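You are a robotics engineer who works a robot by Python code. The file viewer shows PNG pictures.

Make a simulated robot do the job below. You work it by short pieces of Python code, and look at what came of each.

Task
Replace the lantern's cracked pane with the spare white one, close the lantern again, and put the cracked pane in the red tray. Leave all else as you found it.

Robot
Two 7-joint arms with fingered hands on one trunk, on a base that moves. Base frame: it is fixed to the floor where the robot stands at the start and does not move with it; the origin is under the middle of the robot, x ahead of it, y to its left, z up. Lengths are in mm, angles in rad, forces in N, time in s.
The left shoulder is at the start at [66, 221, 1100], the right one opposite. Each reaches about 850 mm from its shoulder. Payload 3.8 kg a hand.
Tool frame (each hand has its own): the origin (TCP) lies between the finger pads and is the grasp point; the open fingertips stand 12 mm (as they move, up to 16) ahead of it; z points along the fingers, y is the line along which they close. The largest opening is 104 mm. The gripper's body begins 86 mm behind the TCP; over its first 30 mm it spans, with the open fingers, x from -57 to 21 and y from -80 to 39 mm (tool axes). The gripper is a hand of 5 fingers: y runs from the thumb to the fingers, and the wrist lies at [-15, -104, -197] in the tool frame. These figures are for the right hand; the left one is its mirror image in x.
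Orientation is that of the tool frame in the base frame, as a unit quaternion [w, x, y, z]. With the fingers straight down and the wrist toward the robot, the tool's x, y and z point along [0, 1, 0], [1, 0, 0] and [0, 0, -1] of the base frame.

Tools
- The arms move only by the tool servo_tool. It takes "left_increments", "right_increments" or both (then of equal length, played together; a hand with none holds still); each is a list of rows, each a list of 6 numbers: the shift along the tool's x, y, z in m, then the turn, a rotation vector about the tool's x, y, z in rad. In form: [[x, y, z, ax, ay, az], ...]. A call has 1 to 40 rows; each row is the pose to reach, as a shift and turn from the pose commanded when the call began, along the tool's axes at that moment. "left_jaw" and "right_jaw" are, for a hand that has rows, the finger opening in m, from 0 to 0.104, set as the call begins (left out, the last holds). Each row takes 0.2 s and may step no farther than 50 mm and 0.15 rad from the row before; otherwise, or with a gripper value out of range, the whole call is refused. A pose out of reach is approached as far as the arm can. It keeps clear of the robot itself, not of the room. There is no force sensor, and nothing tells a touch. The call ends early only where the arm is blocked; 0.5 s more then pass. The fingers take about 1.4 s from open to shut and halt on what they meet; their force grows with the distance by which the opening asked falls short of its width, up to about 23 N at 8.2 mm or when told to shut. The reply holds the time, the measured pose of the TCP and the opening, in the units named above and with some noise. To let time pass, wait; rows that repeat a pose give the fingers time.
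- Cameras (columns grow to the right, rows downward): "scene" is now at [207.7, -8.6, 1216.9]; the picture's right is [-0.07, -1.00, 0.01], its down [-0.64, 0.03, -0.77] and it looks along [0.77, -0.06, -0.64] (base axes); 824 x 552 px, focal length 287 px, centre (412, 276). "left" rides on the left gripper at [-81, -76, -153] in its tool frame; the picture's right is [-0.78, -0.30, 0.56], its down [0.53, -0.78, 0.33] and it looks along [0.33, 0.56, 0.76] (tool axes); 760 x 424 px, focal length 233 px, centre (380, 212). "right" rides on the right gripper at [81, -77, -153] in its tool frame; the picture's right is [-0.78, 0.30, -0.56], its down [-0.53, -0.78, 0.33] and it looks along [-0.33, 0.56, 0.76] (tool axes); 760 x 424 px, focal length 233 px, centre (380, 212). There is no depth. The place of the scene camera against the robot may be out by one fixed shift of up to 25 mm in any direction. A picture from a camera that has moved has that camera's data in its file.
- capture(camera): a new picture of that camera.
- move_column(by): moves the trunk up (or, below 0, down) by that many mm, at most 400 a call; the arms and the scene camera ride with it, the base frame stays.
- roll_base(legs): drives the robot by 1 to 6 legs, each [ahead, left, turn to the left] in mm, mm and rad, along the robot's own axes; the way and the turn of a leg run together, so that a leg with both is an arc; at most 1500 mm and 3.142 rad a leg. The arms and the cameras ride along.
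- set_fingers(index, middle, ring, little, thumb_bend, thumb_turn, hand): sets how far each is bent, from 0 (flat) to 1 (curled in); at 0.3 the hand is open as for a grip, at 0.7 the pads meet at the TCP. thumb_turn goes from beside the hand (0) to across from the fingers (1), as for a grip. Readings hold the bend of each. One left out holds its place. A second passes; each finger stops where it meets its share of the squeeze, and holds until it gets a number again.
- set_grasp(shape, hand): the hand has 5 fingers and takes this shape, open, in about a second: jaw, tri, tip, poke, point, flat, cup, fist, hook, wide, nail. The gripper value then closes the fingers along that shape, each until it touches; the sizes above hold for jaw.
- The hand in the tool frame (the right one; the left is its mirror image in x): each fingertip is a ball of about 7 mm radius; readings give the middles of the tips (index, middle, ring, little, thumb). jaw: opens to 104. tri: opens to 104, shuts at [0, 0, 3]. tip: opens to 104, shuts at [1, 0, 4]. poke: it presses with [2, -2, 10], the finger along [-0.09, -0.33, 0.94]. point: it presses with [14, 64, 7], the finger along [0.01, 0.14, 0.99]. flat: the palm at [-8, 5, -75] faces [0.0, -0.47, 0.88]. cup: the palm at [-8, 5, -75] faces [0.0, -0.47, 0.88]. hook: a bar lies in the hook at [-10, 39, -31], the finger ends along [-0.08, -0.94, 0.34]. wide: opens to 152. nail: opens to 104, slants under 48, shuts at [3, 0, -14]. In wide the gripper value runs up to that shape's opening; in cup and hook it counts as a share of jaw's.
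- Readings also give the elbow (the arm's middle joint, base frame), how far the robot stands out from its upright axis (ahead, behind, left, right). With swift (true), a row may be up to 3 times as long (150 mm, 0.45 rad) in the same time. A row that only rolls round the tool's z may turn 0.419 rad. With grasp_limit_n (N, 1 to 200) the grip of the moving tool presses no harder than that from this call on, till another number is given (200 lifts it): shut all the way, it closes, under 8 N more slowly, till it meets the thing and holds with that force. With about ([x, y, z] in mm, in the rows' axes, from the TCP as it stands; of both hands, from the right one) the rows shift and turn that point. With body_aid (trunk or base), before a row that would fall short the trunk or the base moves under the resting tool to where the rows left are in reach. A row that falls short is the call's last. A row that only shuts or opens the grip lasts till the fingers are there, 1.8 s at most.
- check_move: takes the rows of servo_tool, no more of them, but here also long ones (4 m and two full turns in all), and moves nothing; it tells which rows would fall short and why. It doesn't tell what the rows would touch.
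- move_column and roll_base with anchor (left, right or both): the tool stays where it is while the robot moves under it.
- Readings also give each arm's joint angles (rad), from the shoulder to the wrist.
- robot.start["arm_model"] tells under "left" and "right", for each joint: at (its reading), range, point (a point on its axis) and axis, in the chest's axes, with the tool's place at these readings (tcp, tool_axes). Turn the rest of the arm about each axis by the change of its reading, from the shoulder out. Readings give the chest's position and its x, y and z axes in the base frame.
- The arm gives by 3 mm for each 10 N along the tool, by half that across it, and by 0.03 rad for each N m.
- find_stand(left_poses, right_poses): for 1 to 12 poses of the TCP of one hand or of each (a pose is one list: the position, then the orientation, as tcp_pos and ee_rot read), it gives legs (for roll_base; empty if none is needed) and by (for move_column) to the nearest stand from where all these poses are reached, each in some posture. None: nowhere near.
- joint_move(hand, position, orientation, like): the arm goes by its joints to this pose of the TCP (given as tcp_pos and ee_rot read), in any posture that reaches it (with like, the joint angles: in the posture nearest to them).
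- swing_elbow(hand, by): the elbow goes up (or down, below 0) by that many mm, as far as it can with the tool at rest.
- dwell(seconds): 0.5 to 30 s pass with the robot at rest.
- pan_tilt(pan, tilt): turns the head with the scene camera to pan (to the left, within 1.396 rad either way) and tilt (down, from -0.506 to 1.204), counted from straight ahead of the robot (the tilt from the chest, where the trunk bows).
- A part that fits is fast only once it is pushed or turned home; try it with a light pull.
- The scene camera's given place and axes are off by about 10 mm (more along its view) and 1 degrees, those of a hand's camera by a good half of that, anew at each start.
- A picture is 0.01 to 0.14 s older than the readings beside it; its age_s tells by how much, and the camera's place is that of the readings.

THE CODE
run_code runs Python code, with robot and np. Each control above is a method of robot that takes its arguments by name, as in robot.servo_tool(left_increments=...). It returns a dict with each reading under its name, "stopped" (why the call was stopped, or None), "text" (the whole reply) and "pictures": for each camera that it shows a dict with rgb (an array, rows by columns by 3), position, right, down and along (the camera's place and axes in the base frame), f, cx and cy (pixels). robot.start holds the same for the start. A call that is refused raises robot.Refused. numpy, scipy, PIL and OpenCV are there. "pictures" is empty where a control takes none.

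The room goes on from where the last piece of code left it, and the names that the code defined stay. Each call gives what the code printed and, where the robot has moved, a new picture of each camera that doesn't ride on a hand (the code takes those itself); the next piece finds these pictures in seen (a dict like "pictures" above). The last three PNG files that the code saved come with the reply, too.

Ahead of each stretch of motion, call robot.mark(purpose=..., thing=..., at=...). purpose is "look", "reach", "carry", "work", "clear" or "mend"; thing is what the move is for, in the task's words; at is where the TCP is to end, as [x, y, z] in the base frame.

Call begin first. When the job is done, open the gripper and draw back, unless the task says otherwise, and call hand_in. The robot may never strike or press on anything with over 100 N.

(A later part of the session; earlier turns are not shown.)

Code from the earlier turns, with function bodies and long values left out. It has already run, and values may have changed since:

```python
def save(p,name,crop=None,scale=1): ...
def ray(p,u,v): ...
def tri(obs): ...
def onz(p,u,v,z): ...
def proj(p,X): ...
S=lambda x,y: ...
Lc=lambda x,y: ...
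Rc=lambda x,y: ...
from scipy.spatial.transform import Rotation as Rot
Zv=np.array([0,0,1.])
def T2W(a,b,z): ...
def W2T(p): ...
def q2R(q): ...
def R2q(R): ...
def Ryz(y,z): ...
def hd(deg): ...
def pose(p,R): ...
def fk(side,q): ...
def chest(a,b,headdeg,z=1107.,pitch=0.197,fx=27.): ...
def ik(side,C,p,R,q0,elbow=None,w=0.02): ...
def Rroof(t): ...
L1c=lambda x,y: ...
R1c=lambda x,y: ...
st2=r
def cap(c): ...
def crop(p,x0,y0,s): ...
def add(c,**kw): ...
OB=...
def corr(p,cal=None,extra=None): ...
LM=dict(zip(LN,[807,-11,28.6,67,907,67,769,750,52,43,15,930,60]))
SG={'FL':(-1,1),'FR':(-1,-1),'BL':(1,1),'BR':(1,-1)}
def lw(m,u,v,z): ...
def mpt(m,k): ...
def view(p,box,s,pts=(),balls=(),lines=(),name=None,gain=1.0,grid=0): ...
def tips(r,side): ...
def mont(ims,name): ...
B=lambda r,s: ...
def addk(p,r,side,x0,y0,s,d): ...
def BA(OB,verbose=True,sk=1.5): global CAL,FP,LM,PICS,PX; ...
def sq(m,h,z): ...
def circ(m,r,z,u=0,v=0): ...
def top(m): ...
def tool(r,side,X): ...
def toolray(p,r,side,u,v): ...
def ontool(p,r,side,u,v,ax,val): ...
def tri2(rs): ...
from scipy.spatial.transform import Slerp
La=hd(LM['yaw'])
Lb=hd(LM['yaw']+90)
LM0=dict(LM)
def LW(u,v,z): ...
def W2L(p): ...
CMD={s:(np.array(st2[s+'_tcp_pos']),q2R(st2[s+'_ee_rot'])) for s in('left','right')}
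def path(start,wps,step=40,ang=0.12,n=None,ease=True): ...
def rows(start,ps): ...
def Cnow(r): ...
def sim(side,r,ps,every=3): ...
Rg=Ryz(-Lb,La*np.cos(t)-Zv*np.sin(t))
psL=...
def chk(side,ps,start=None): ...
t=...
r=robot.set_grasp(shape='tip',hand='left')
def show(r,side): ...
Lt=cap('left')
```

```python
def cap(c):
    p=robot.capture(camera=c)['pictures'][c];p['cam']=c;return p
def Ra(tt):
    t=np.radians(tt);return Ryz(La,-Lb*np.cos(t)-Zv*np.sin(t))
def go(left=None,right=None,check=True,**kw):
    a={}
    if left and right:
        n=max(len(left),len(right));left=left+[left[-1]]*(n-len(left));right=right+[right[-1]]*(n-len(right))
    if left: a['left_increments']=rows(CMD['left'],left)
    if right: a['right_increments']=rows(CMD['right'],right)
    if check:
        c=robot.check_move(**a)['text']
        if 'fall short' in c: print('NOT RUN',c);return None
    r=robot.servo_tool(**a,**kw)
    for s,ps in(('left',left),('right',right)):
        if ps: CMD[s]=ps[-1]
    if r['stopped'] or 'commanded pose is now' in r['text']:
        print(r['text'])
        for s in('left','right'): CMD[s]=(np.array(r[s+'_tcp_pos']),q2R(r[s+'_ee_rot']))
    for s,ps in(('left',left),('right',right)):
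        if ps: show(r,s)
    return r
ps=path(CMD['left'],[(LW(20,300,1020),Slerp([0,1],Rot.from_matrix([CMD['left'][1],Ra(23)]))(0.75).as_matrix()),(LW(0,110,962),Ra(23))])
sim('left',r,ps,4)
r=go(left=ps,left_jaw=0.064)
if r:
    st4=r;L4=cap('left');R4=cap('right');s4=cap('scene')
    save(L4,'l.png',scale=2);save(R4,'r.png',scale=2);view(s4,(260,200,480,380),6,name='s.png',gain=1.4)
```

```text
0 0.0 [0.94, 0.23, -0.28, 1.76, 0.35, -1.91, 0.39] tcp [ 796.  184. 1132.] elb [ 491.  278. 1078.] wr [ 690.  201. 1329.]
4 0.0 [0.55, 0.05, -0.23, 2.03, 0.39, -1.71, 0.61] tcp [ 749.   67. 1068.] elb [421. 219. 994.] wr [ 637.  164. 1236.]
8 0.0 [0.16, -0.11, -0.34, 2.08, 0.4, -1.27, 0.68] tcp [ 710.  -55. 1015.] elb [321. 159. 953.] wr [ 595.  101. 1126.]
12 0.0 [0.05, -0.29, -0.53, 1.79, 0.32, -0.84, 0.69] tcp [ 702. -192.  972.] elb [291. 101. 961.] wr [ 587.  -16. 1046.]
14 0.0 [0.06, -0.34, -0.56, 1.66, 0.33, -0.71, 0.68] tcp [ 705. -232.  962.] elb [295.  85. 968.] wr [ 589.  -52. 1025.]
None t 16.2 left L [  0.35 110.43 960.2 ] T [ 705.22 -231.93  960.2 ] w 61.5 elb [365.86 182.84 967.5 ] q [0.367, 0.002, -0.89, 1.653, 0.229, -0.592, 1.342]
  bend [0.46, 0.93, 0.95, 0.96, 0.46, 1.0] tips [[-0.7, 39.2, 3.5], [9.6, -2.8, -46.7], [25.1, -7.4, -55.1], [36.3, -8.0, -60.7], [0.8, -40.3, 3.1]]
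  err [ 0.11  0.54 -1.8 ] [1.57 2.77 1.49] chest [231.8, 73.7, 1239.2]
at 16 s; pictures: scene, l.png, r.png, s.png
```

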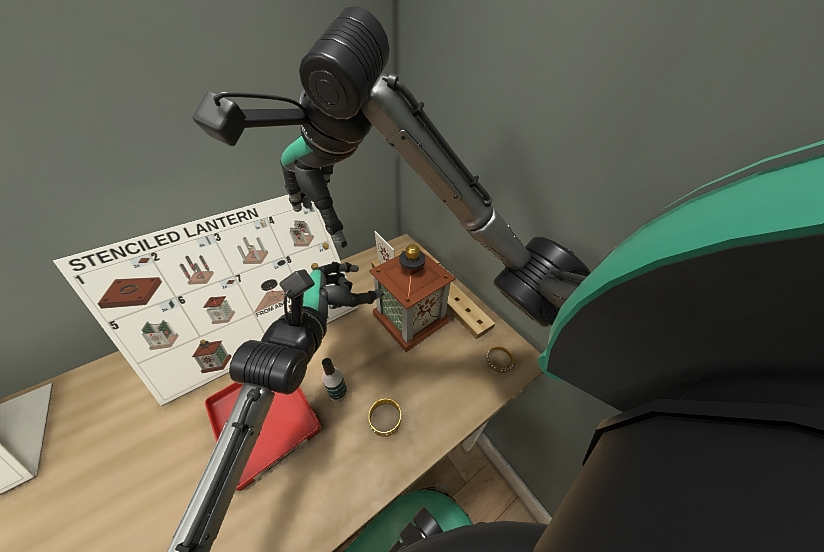

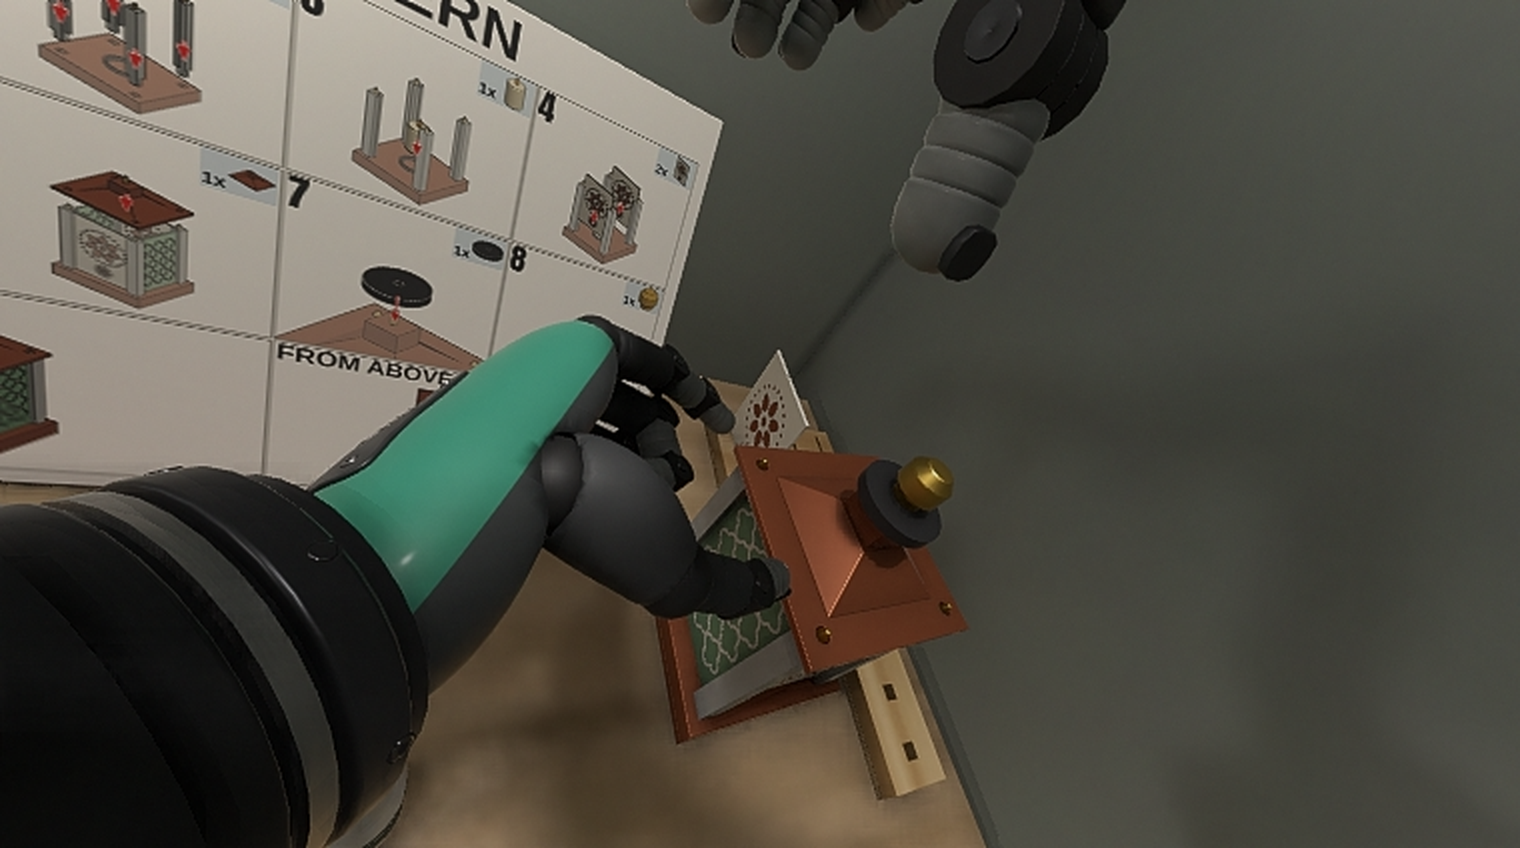

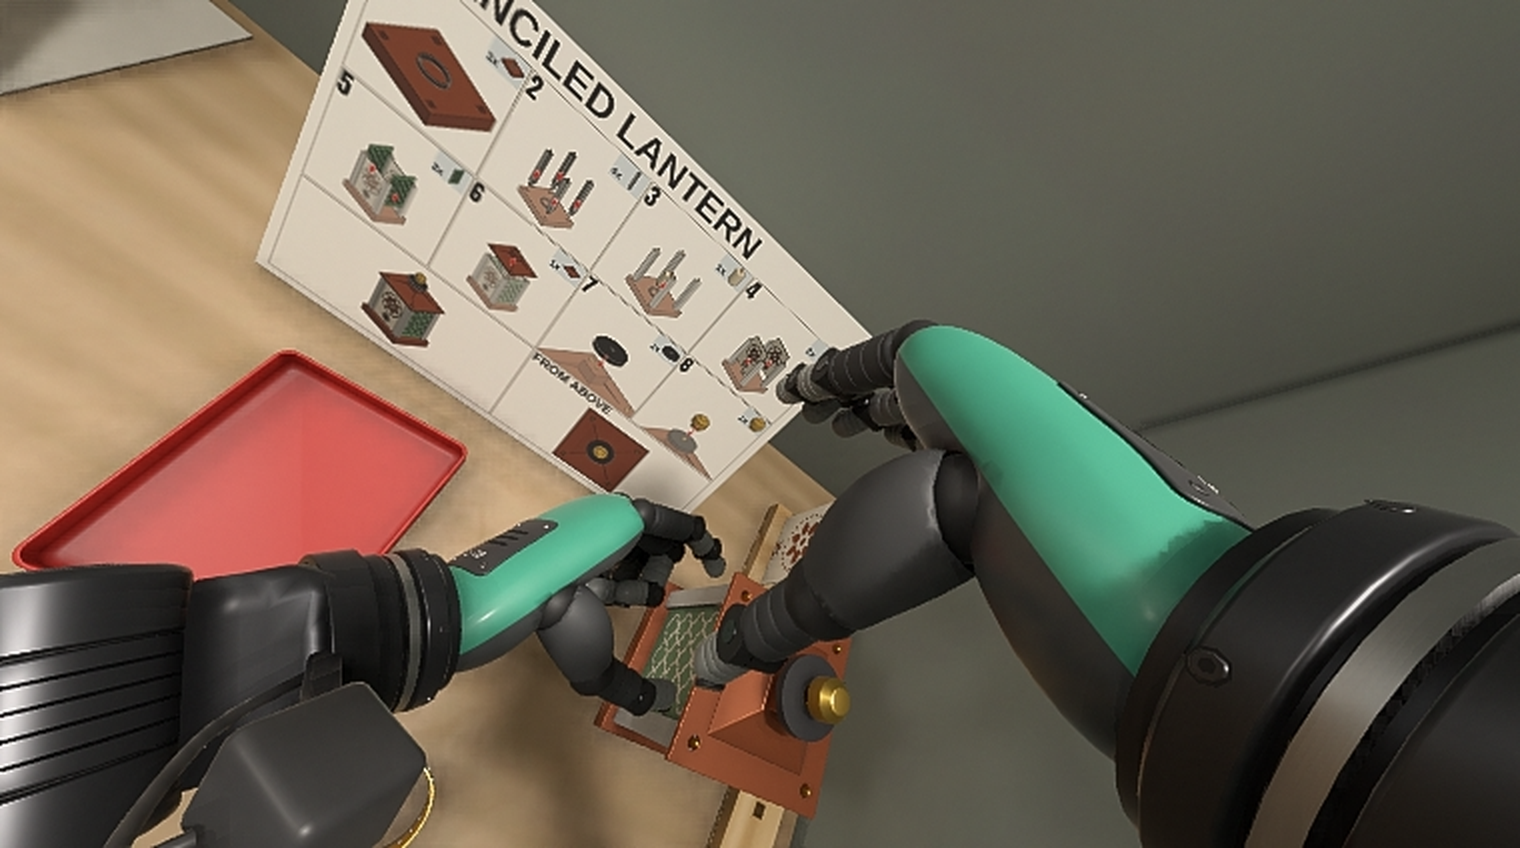

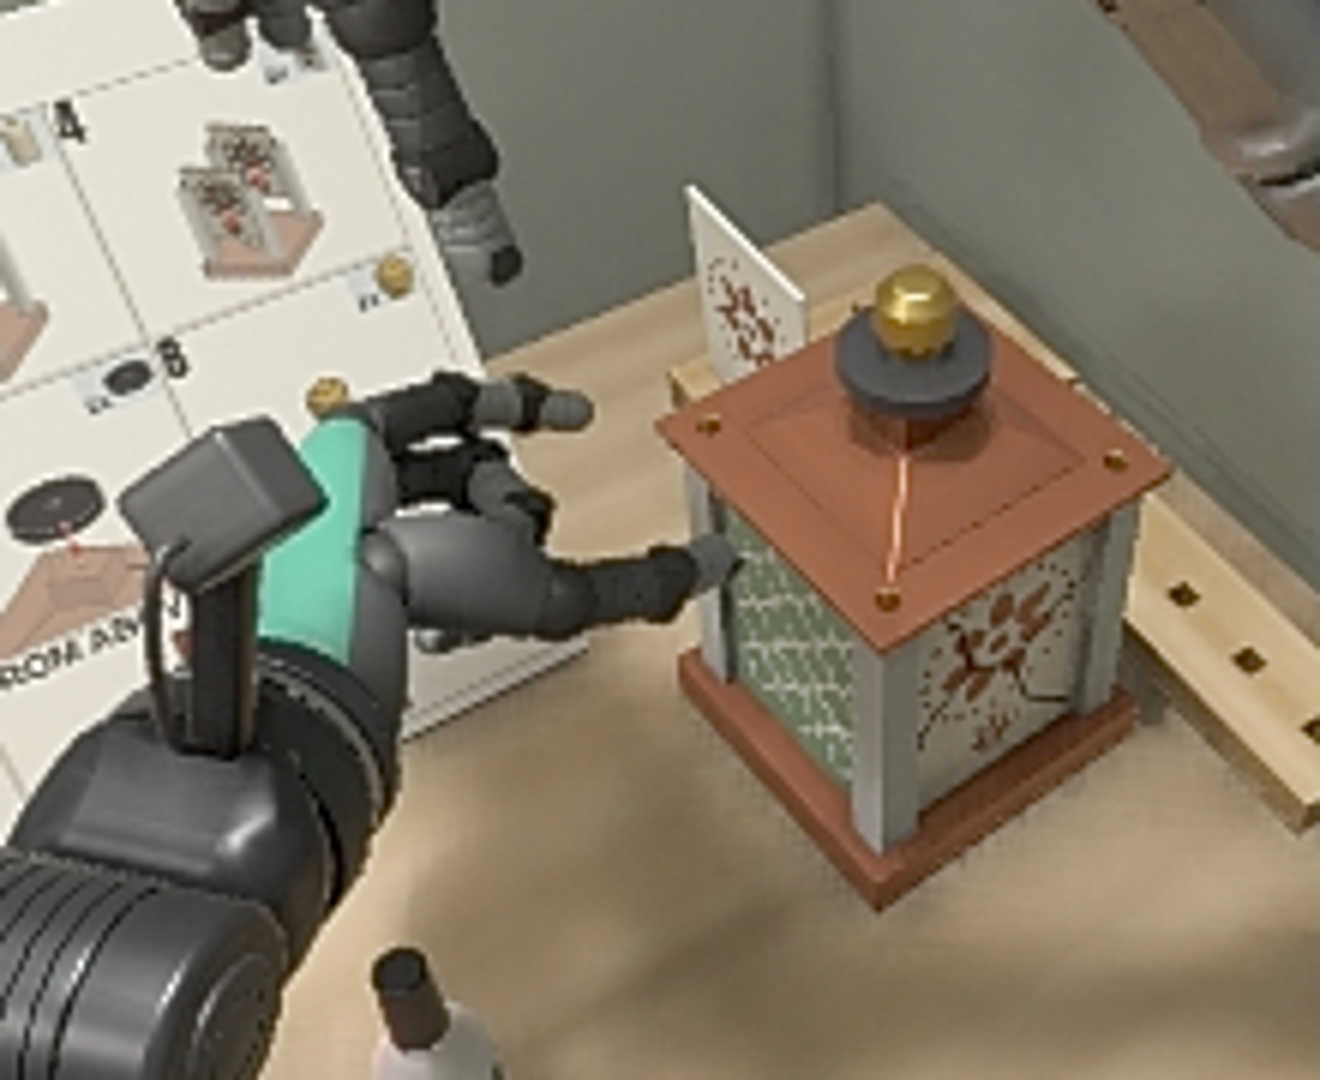

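```python
view(L4,(315,165,495,385),6,name='l.png',gain=1.5)
mont([view(R4,(260,235,380,370),7,balls=B(st4,'left'),gain=2.0),view(s4,(310,250,390,320),9,balls=B(st4,'left'),gain=2.0)],'r.png')
mont([view(L4,(330,0,560,160),3.5,balls=B(st4,'right'),gain=1.8),view(L4,(290,150,410,320),6,balls=B(st4,'left'),gain=2.2)],'s.png')
```

```text
at 16 s; pictures: l.png, r.png, s.png
```

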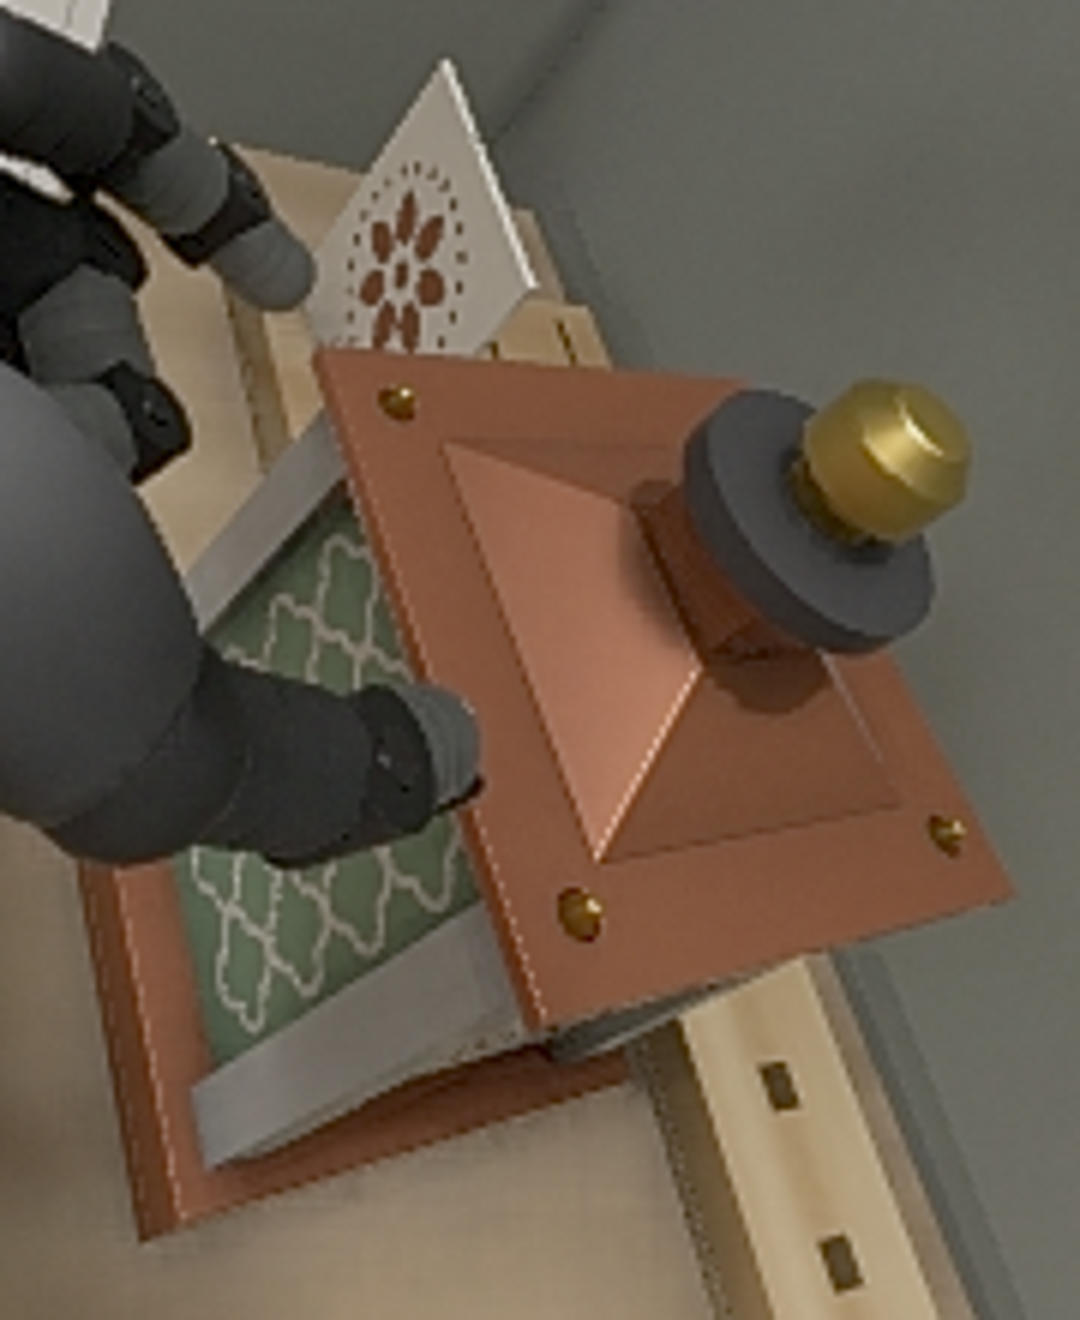

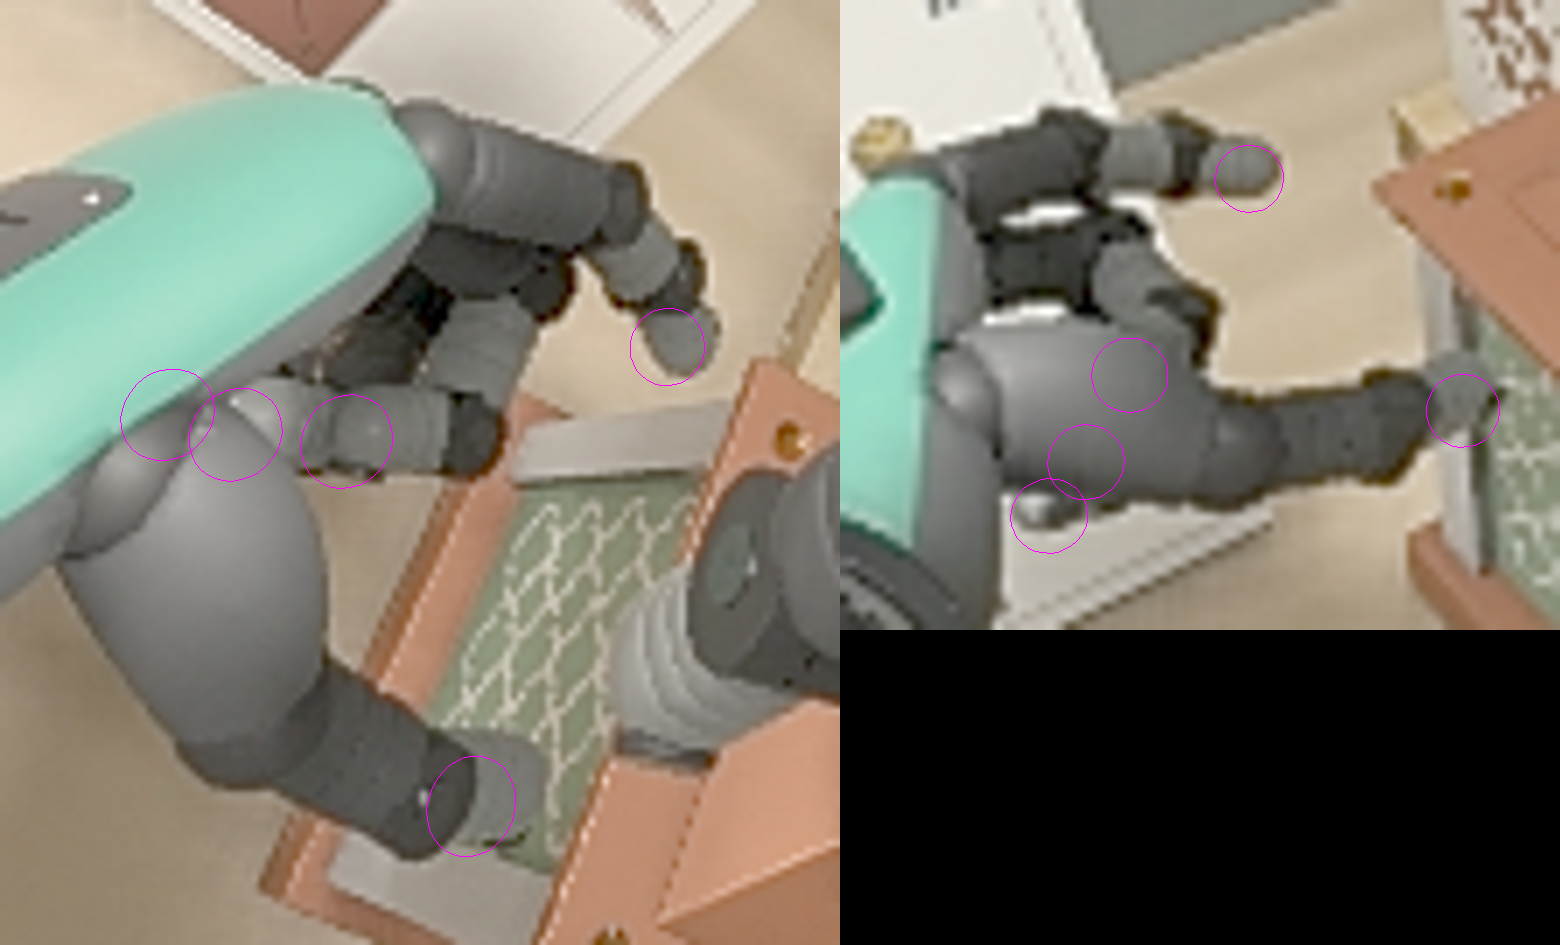

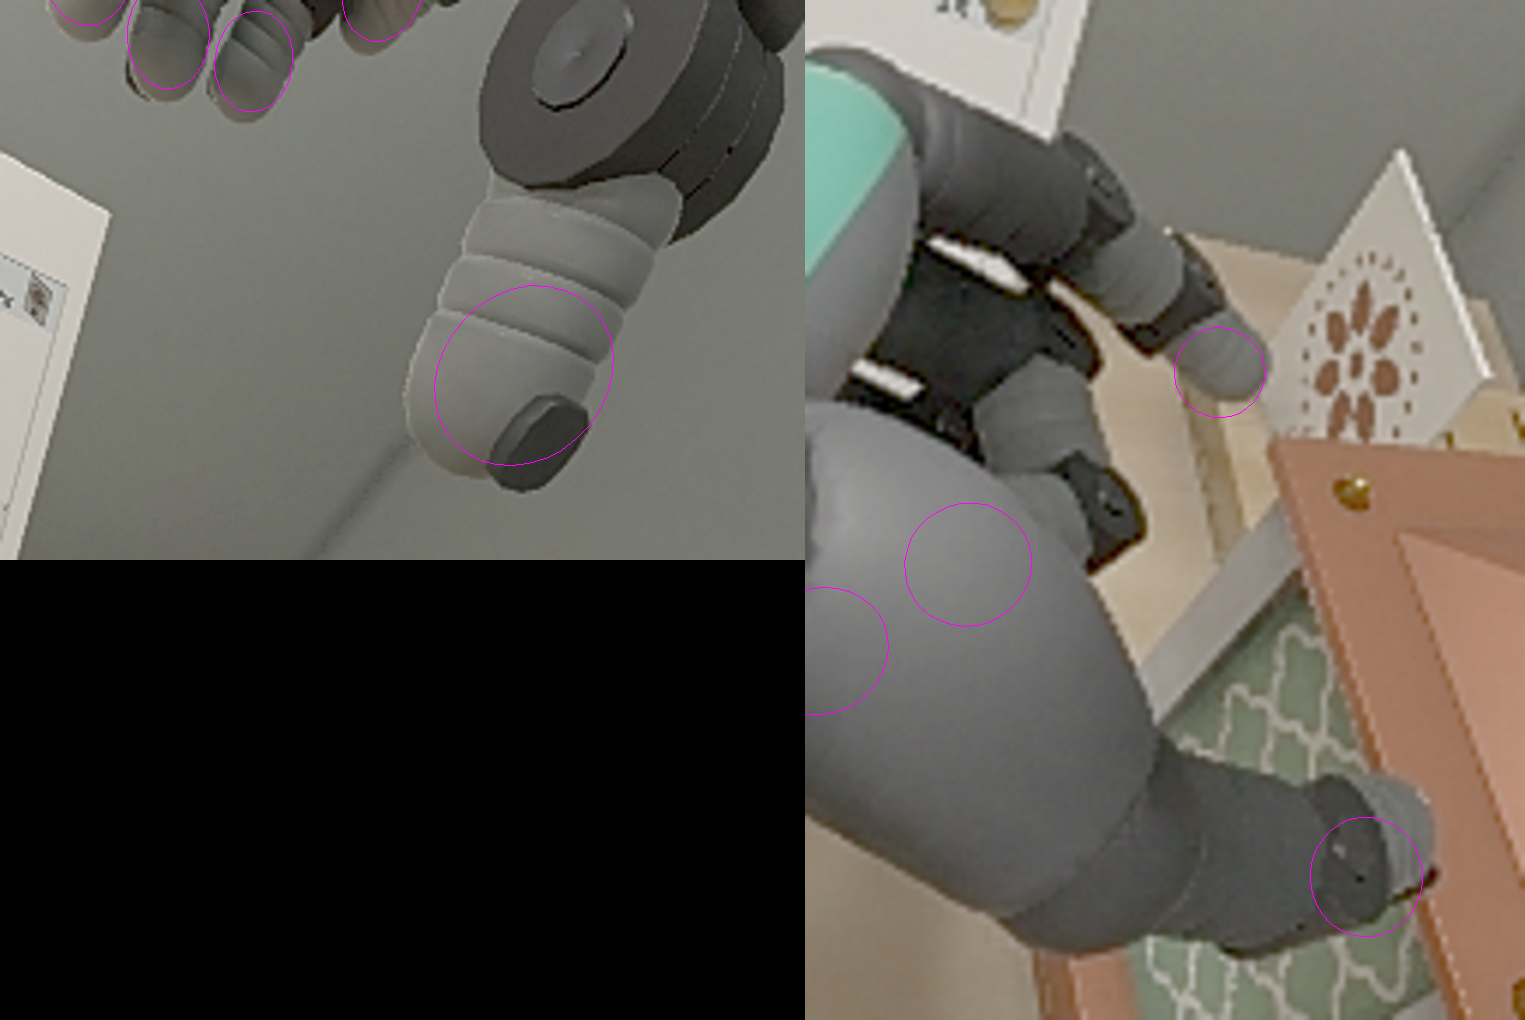

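```python
c=robot.capture(camera='left');print([k for k in c.keys()])
c=robot.check_move(left_increments=[[0,0,0,0,0,0]]);print(c['text'])
print(np.array(tips(st4,'left')))
L4c=crop(L4,315,165,6)
add(L4c,roofFL=(542,1027),roofFR=(1017,892),roofBL=(320,349),bbFL=(138,1243),btFL=(184,1228),pyFL=(597,862),pyFR=(903,803),pyBL=(442,440),chFL=(700,668),poFL=(207,1168),hoFL=(580,914),hoFR=(945,836),hoBL=(397,402),far=(446,62),near=(535,290),h2=(779,1086),h1=(841,1263))
OB.append(('btop',L4,722/2,122/2))
addk(L4,st4,'right',330,0,3.5,{1:(168,50),2:(250,72),4:(497,392)})
addk(L4,st4,'left',290,150,6,{0:(1225-805,360)})
addk(R4,st4,'left',260,235,7,{0:(682,338)})
addk(s4,st4,'left',310,250,9,{0:(1248-840,167)})
add(crop(R4,290,245,7),roofFL=(308,938),roofFR=(822,1150),roofBL=(550,288),roofBR=(950,520),bbFL=(50,820))
add(crop(s4,355,222,9),roofFL=(468,780),roofFR=(905,510),roofBL=(125,437),bbFL=(463,1172))
rk=BA(OB);print(rk.round(1).tolist())
```

```text
['stopped', 'text', 'taken', 'pictures']
every row is in reach
left fingertips at the last pose, as now bent (base frame): [[774.0, 94.0, 961.0], [713.0, 120.0, 972.0], [703.0, 130.0, 960.0], [698.0, 138.0, 952.0], [704.0, 58.0, 960.0]]
[[774.13  96.77 959.4 ]
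 [713.46 121.3  969.74]
 [702.88 131.32 958.8 ]
 [697.84 139.46 950.71]
 [703.53  60.19 958.31]]
rms 0.3626371264275378 tips 0.9897305834906209
{'left': array([  8.4 ,   4.66, -10.59,  -7.44,   1.69,   0.87]), 'right': array([-2.07,  2.38,  0.55,  1.08,  5.69,  1.75]), 'scene': array([ -5.55,   1.22,  -4.04,  11.49, -11.65,  14.48,   2.96,  -3.87,  -9.3 ])}
sd [0.51 0.53 0.65 1.62 1.52 1.53 0.64 0.65 0.76 1.58 1.72 1.3  1.99 2.12 2.22 2.   1.83 1.46 1.44 1.8  2.94]
{'cx': (787.6, 0.9), 'cy': (-16.3, 0.4), 'yaw': (27.9, 0.1), 'hr': (64.0, 0.1), 'zr': (915.3, 0.7), 'hb': (65.9, 0.2), 'zb': (781.3, 0.9), 'z0': (761.3, 1.0), 'hp': (50.2, 0.2), 'hy': (42.5, 0.1), 'hc': (16.6, 0.5), 'zc': (932.9, 0.9), 'ho': (57.4, 0.3)}
bld [669.85 490.59 764.59] [812.98 168.64 764.59]
brd [842.39 108.8  760.62] [ 811.66 -250.33  760.62]
btl [ 809.56  555.9  1021.28] [ 967.2   170.13 1021.28]
btop [ 978.67  169.84 1024.42] [ 960.98 -251.3  1024.42]
c1 [735.99 -28.99 852.43] [ 657.7  -331.59  852.43]
c2 [745.91 -47.63 837.76] [ 658.99 -352.67  837.76]
cf [741.63 -40.27 856.74] [ 658.15 -344.2   856.74]
far [984.6   42.44 888.82] [ 913.55 -369.68  888.82]
h1 [ 734.59 -172.65  780.3 ] [ 596.85 -461.73  780.3 ]
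h2 [ 772.91 -156.69  780.26] [ 638.33 -463.1   780.26]
h3 [ 811.19 -140.85  780.23] [ 679.75 -464.56  780.23]
h4 [ 849.78 -124.69  779.71] [ 721.56 -465.87  779.71]
near [901.62   5.4  890.33] [ 822.68 -368.98  890.33]
tc [ 617.01 -301.53  753.45] [ 436.42 -530.25  753.45]
  out pyFR 0 [-1.3   0.67]
  out roofFL 2 [ 0.03 -1.34]
  out pyFR 2 [0.95 1.66]
  out poFL 2 [-0.32  1.36]
  out btFR 4 [-0.5   1.48]
[[-0.5, 0.0], [-0.1, 0.1], [-0.3, 1.2], [-0.2, -0.4], [1.8, -1.4], [-0.7, 0.9], [-1.1, 0.3], [0.3, 0.9], [0.6, 2.0], [-0.4, -1.2], [0.5, 0.3], [0.2, 1.0], [0.2, 1.1], [1.2, 2.2], [0.6, 0.6], [0.3, 0.7], [0.9, 0.2], [-0.1, -1.2], [-0.3, 0.3], [-0.3, 0.8], [-1.4, -0.0], [-0.9, -1.0], [-0.2, 0.1], [2.5, -0.8], [-1.2, 2.2], [-1.7, 0.7], [-0.3, 1.6]]
at 16 s; pictures: scene
```

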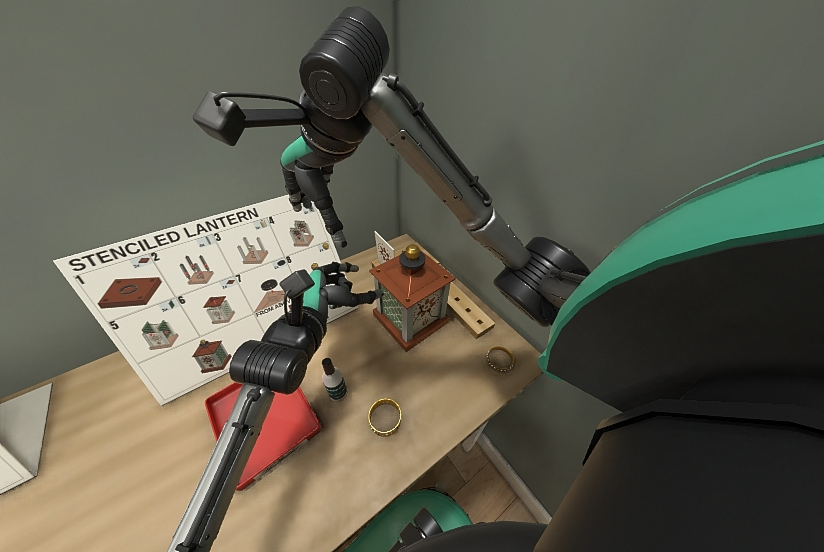

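```python
a=crop(L4,290,150,6);b=crop(R4,260,235,7);c=crop(s4,310,250,9)
J={'th tip':[(567,838),(497,782),(622,385)],'ix tip':[(420,360),(682,338),(408,167)],'mid DIP':[(303,510),(470,432),(345,318)],'mid PIP':[(250,345),(535,282),(285,245)],'th IP':[(540,860),(440,795),(545,425)],'ix PIP':[(280,215),(615,205),(235,150)],'ix DIP':[(375,295),(672,275),(345,155)],'th MCP':[(300,870),(250,725),(400,445)]}
for k,v in J.items():
    X,e=tri([(corr(o[0]),o[1],o[2]) for o in (a(*v[0]),b(*v[1]),c(*v[2]))]);print(k,tool(st4,'left',X),e)
La=hd(LM['yaw']);Lb=hd(LM['yaw']+90);LM0=dict(LM)
def top(m,dz=0): 
    z=m['zr']+dz
    return [sq(m,m['hr'],z),sq(m,m['hy'],z),sq(m,15,z+18),sq(m,15,z+38),circ(m,26,z+38),circ(m,26,z+45)]
mont([view(L4,(400,215,490,300),9,lines=top(LM),gain=1.7),view(R4,(370,315,440,385),10,lines=top(LM),gain=1.7)],'l.png')
```

```text
th tip [ -1.7  -36.84   4.38] [0.74 0.52 1.19]
ix tip [-2.41 40.92  4.25] [0.46 0.23 0.39]
mid DIP [  3.8    6.02 -29.2 ] [1.39 0.48 1.53]
mid PIP [  6.7   34.83 -27.05] [1.28 0.28 1.18]
th IP [ -6.62 -43.32 -16.11] [1.5  2.65 3.99]
ix PIP [ -7.33  48.73 -31.72] [0.78 0.9  1.47]
ix DIP [-3.4  48.19 -6.45] [0.39 0.47 0.85]
th MCP [ -6.31 -44.97 -52.32] [1.28 0.39 1.07]
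at 16 s; pictures: l.png
```

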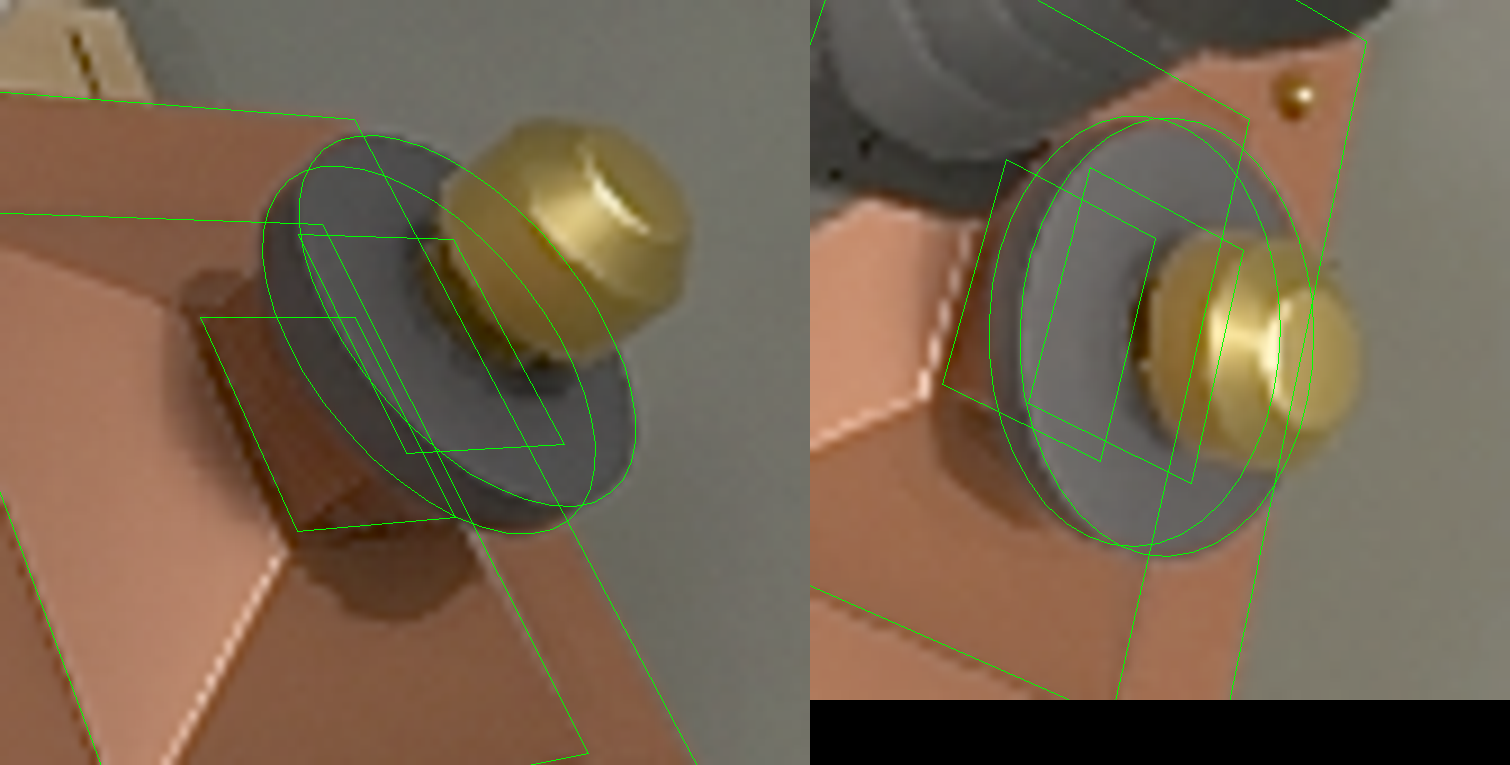

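```python
Rroof=Ra(25);Proof=LW(-0.5,4.6,941)
robot.mark(purpose='reach',thing='lantern roof',at=[float(v) for v in Proof])
ps=path(CMD['left'],[(LW(-0.5,35,947),Rroof),(Proof,Rroof)],step=22)
r=go(left=ps,left_jaw=0.054)
def three(tag=None):
    return cap('left'),cap('right'),cap('scene')
if r:
    st5=r;L5,R5,s5=three()
    view(L5,(270,140,490,350),5.5,name='l.png',balls=B(r,'left')[::4],lines=top(LM)[:2],gain=1.8)
    mont([view(R5,(320,280,440,410),6,balls=B(r,'left')[::4],gain=1.8),view(s5,(350,225,465,330),7,balls=B(r,'left')[::4],gain=1.8)],'r.png')
```

```text
None t 17.9 left L [ -2.3    4.75 941.  ] T [ 707.3  -336.84  941.  ] w 53.8 elb [ 421.11  122.5  1002.3 ] q [0.604, -0.211, -1.147, 1.26, -0.073, -0.513, 1.813]
  bend [0.49, 0.93, 0.95, 0.96, 0.49, 1.0] tips [[0.3, 34.5, 3.7], [8.6, -3.8, -46.9], [25.1, -7.4, -55.1], [35.7, -7.7, -62.2], [0.2, -35.5, 2.6]]
  err [-1.66 -0.71  0.  ] [2.13 3.13 0.01] chest [231.5, 73.7, 1239.3]
at 18 s; pictures: scene, l.png, r.png
```

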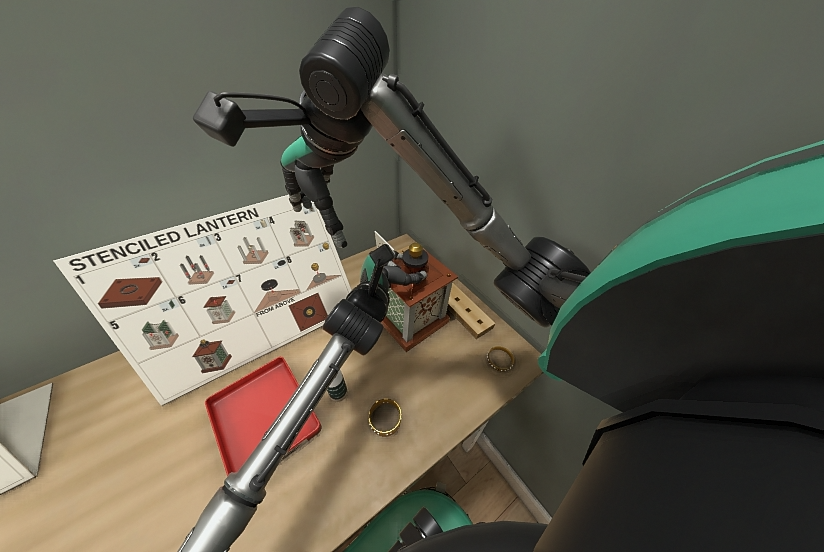

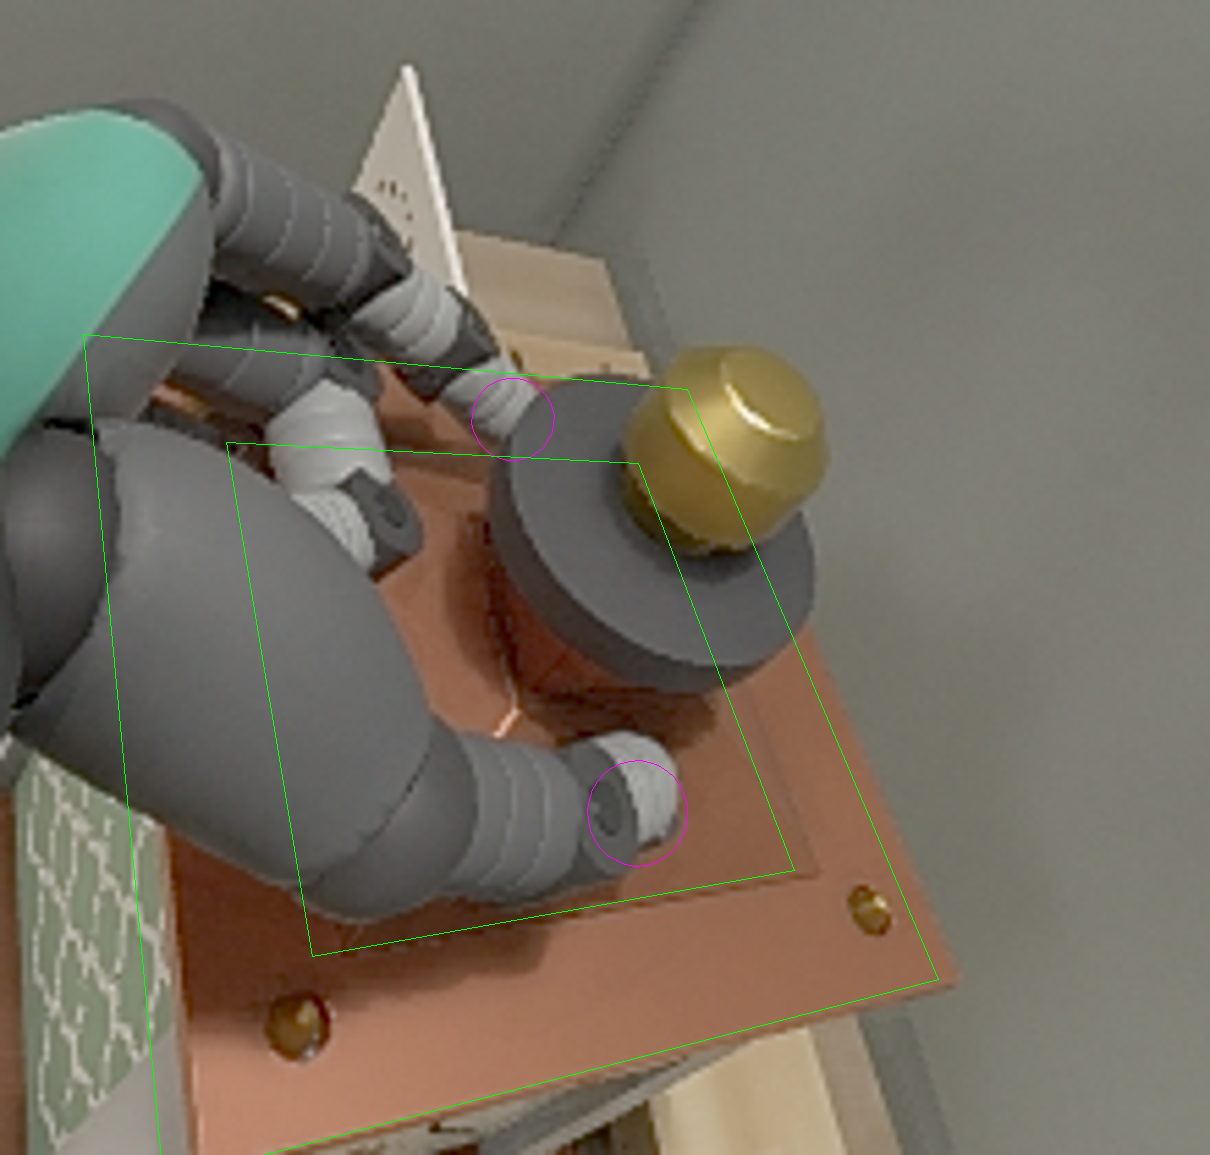

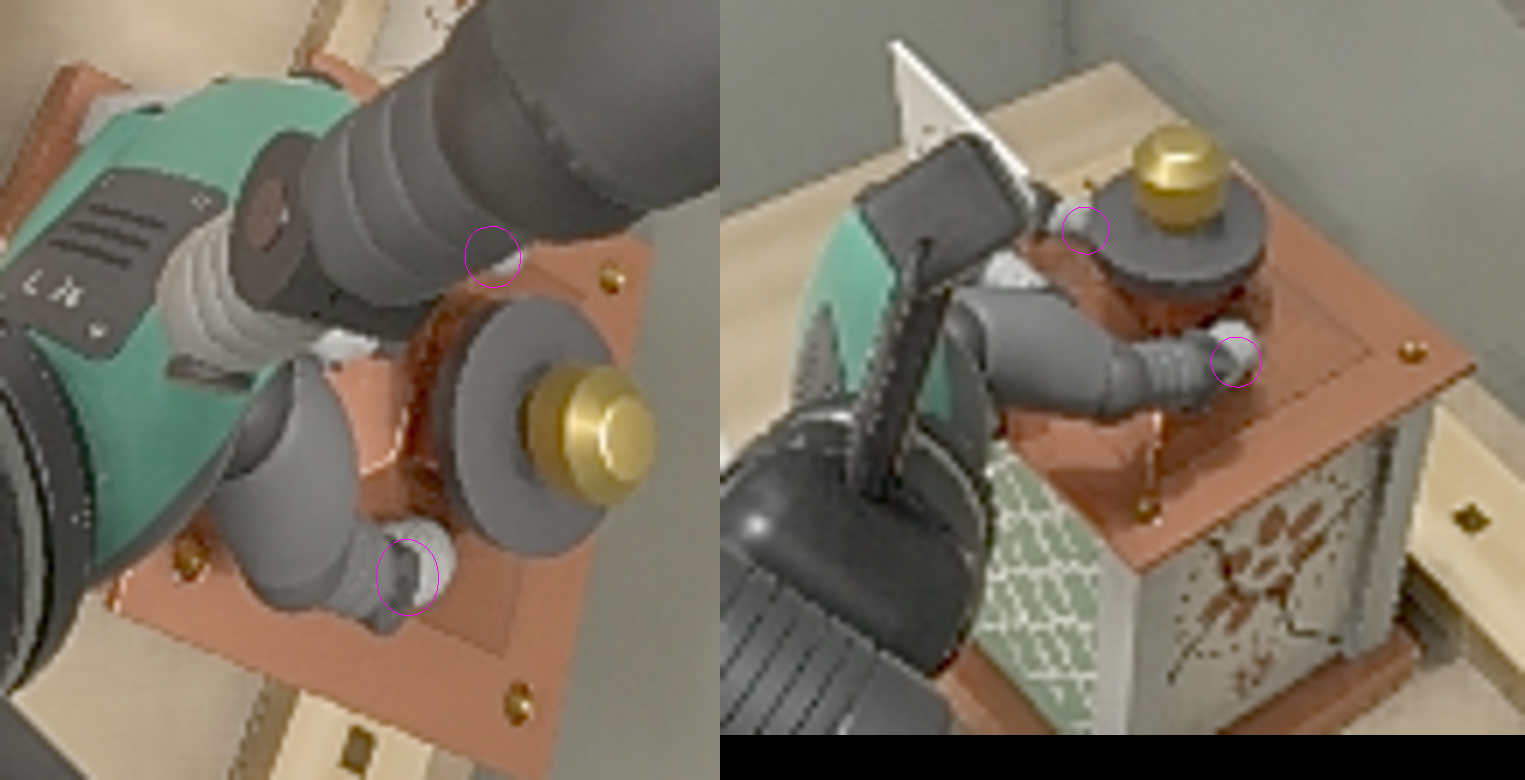

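```python
mont([view(s4,(365,235,470,357),7,gain=1.6),view(s5,(365,235,470,357),7,gain=1.6)],'s.png')
mont([view(R4,(290,275,440,424),5,gain=1.6),view(R5,(290,275,440,424),5,gain=1.6)],'r.png')
def cage(m): 
    o=[sq(m,m['hb'],m['z0']),sq(m,m['hb'],m['zb']),sq(m,m['hr'],m['zr'])]
    for a,b in SG.values(): o.append([lw(m,a*m['ho'],b*m['ho'],m['zb']),lw(m,a*m['ho'],b*m['ho'],m['zr']-4)])
    return o
view(L5,(200,180,480,424),5,lines=cage(LM),gain=2.0,name='l.png')
```

```text
at 18 s; pictures: s.png, r.png, l.png
```

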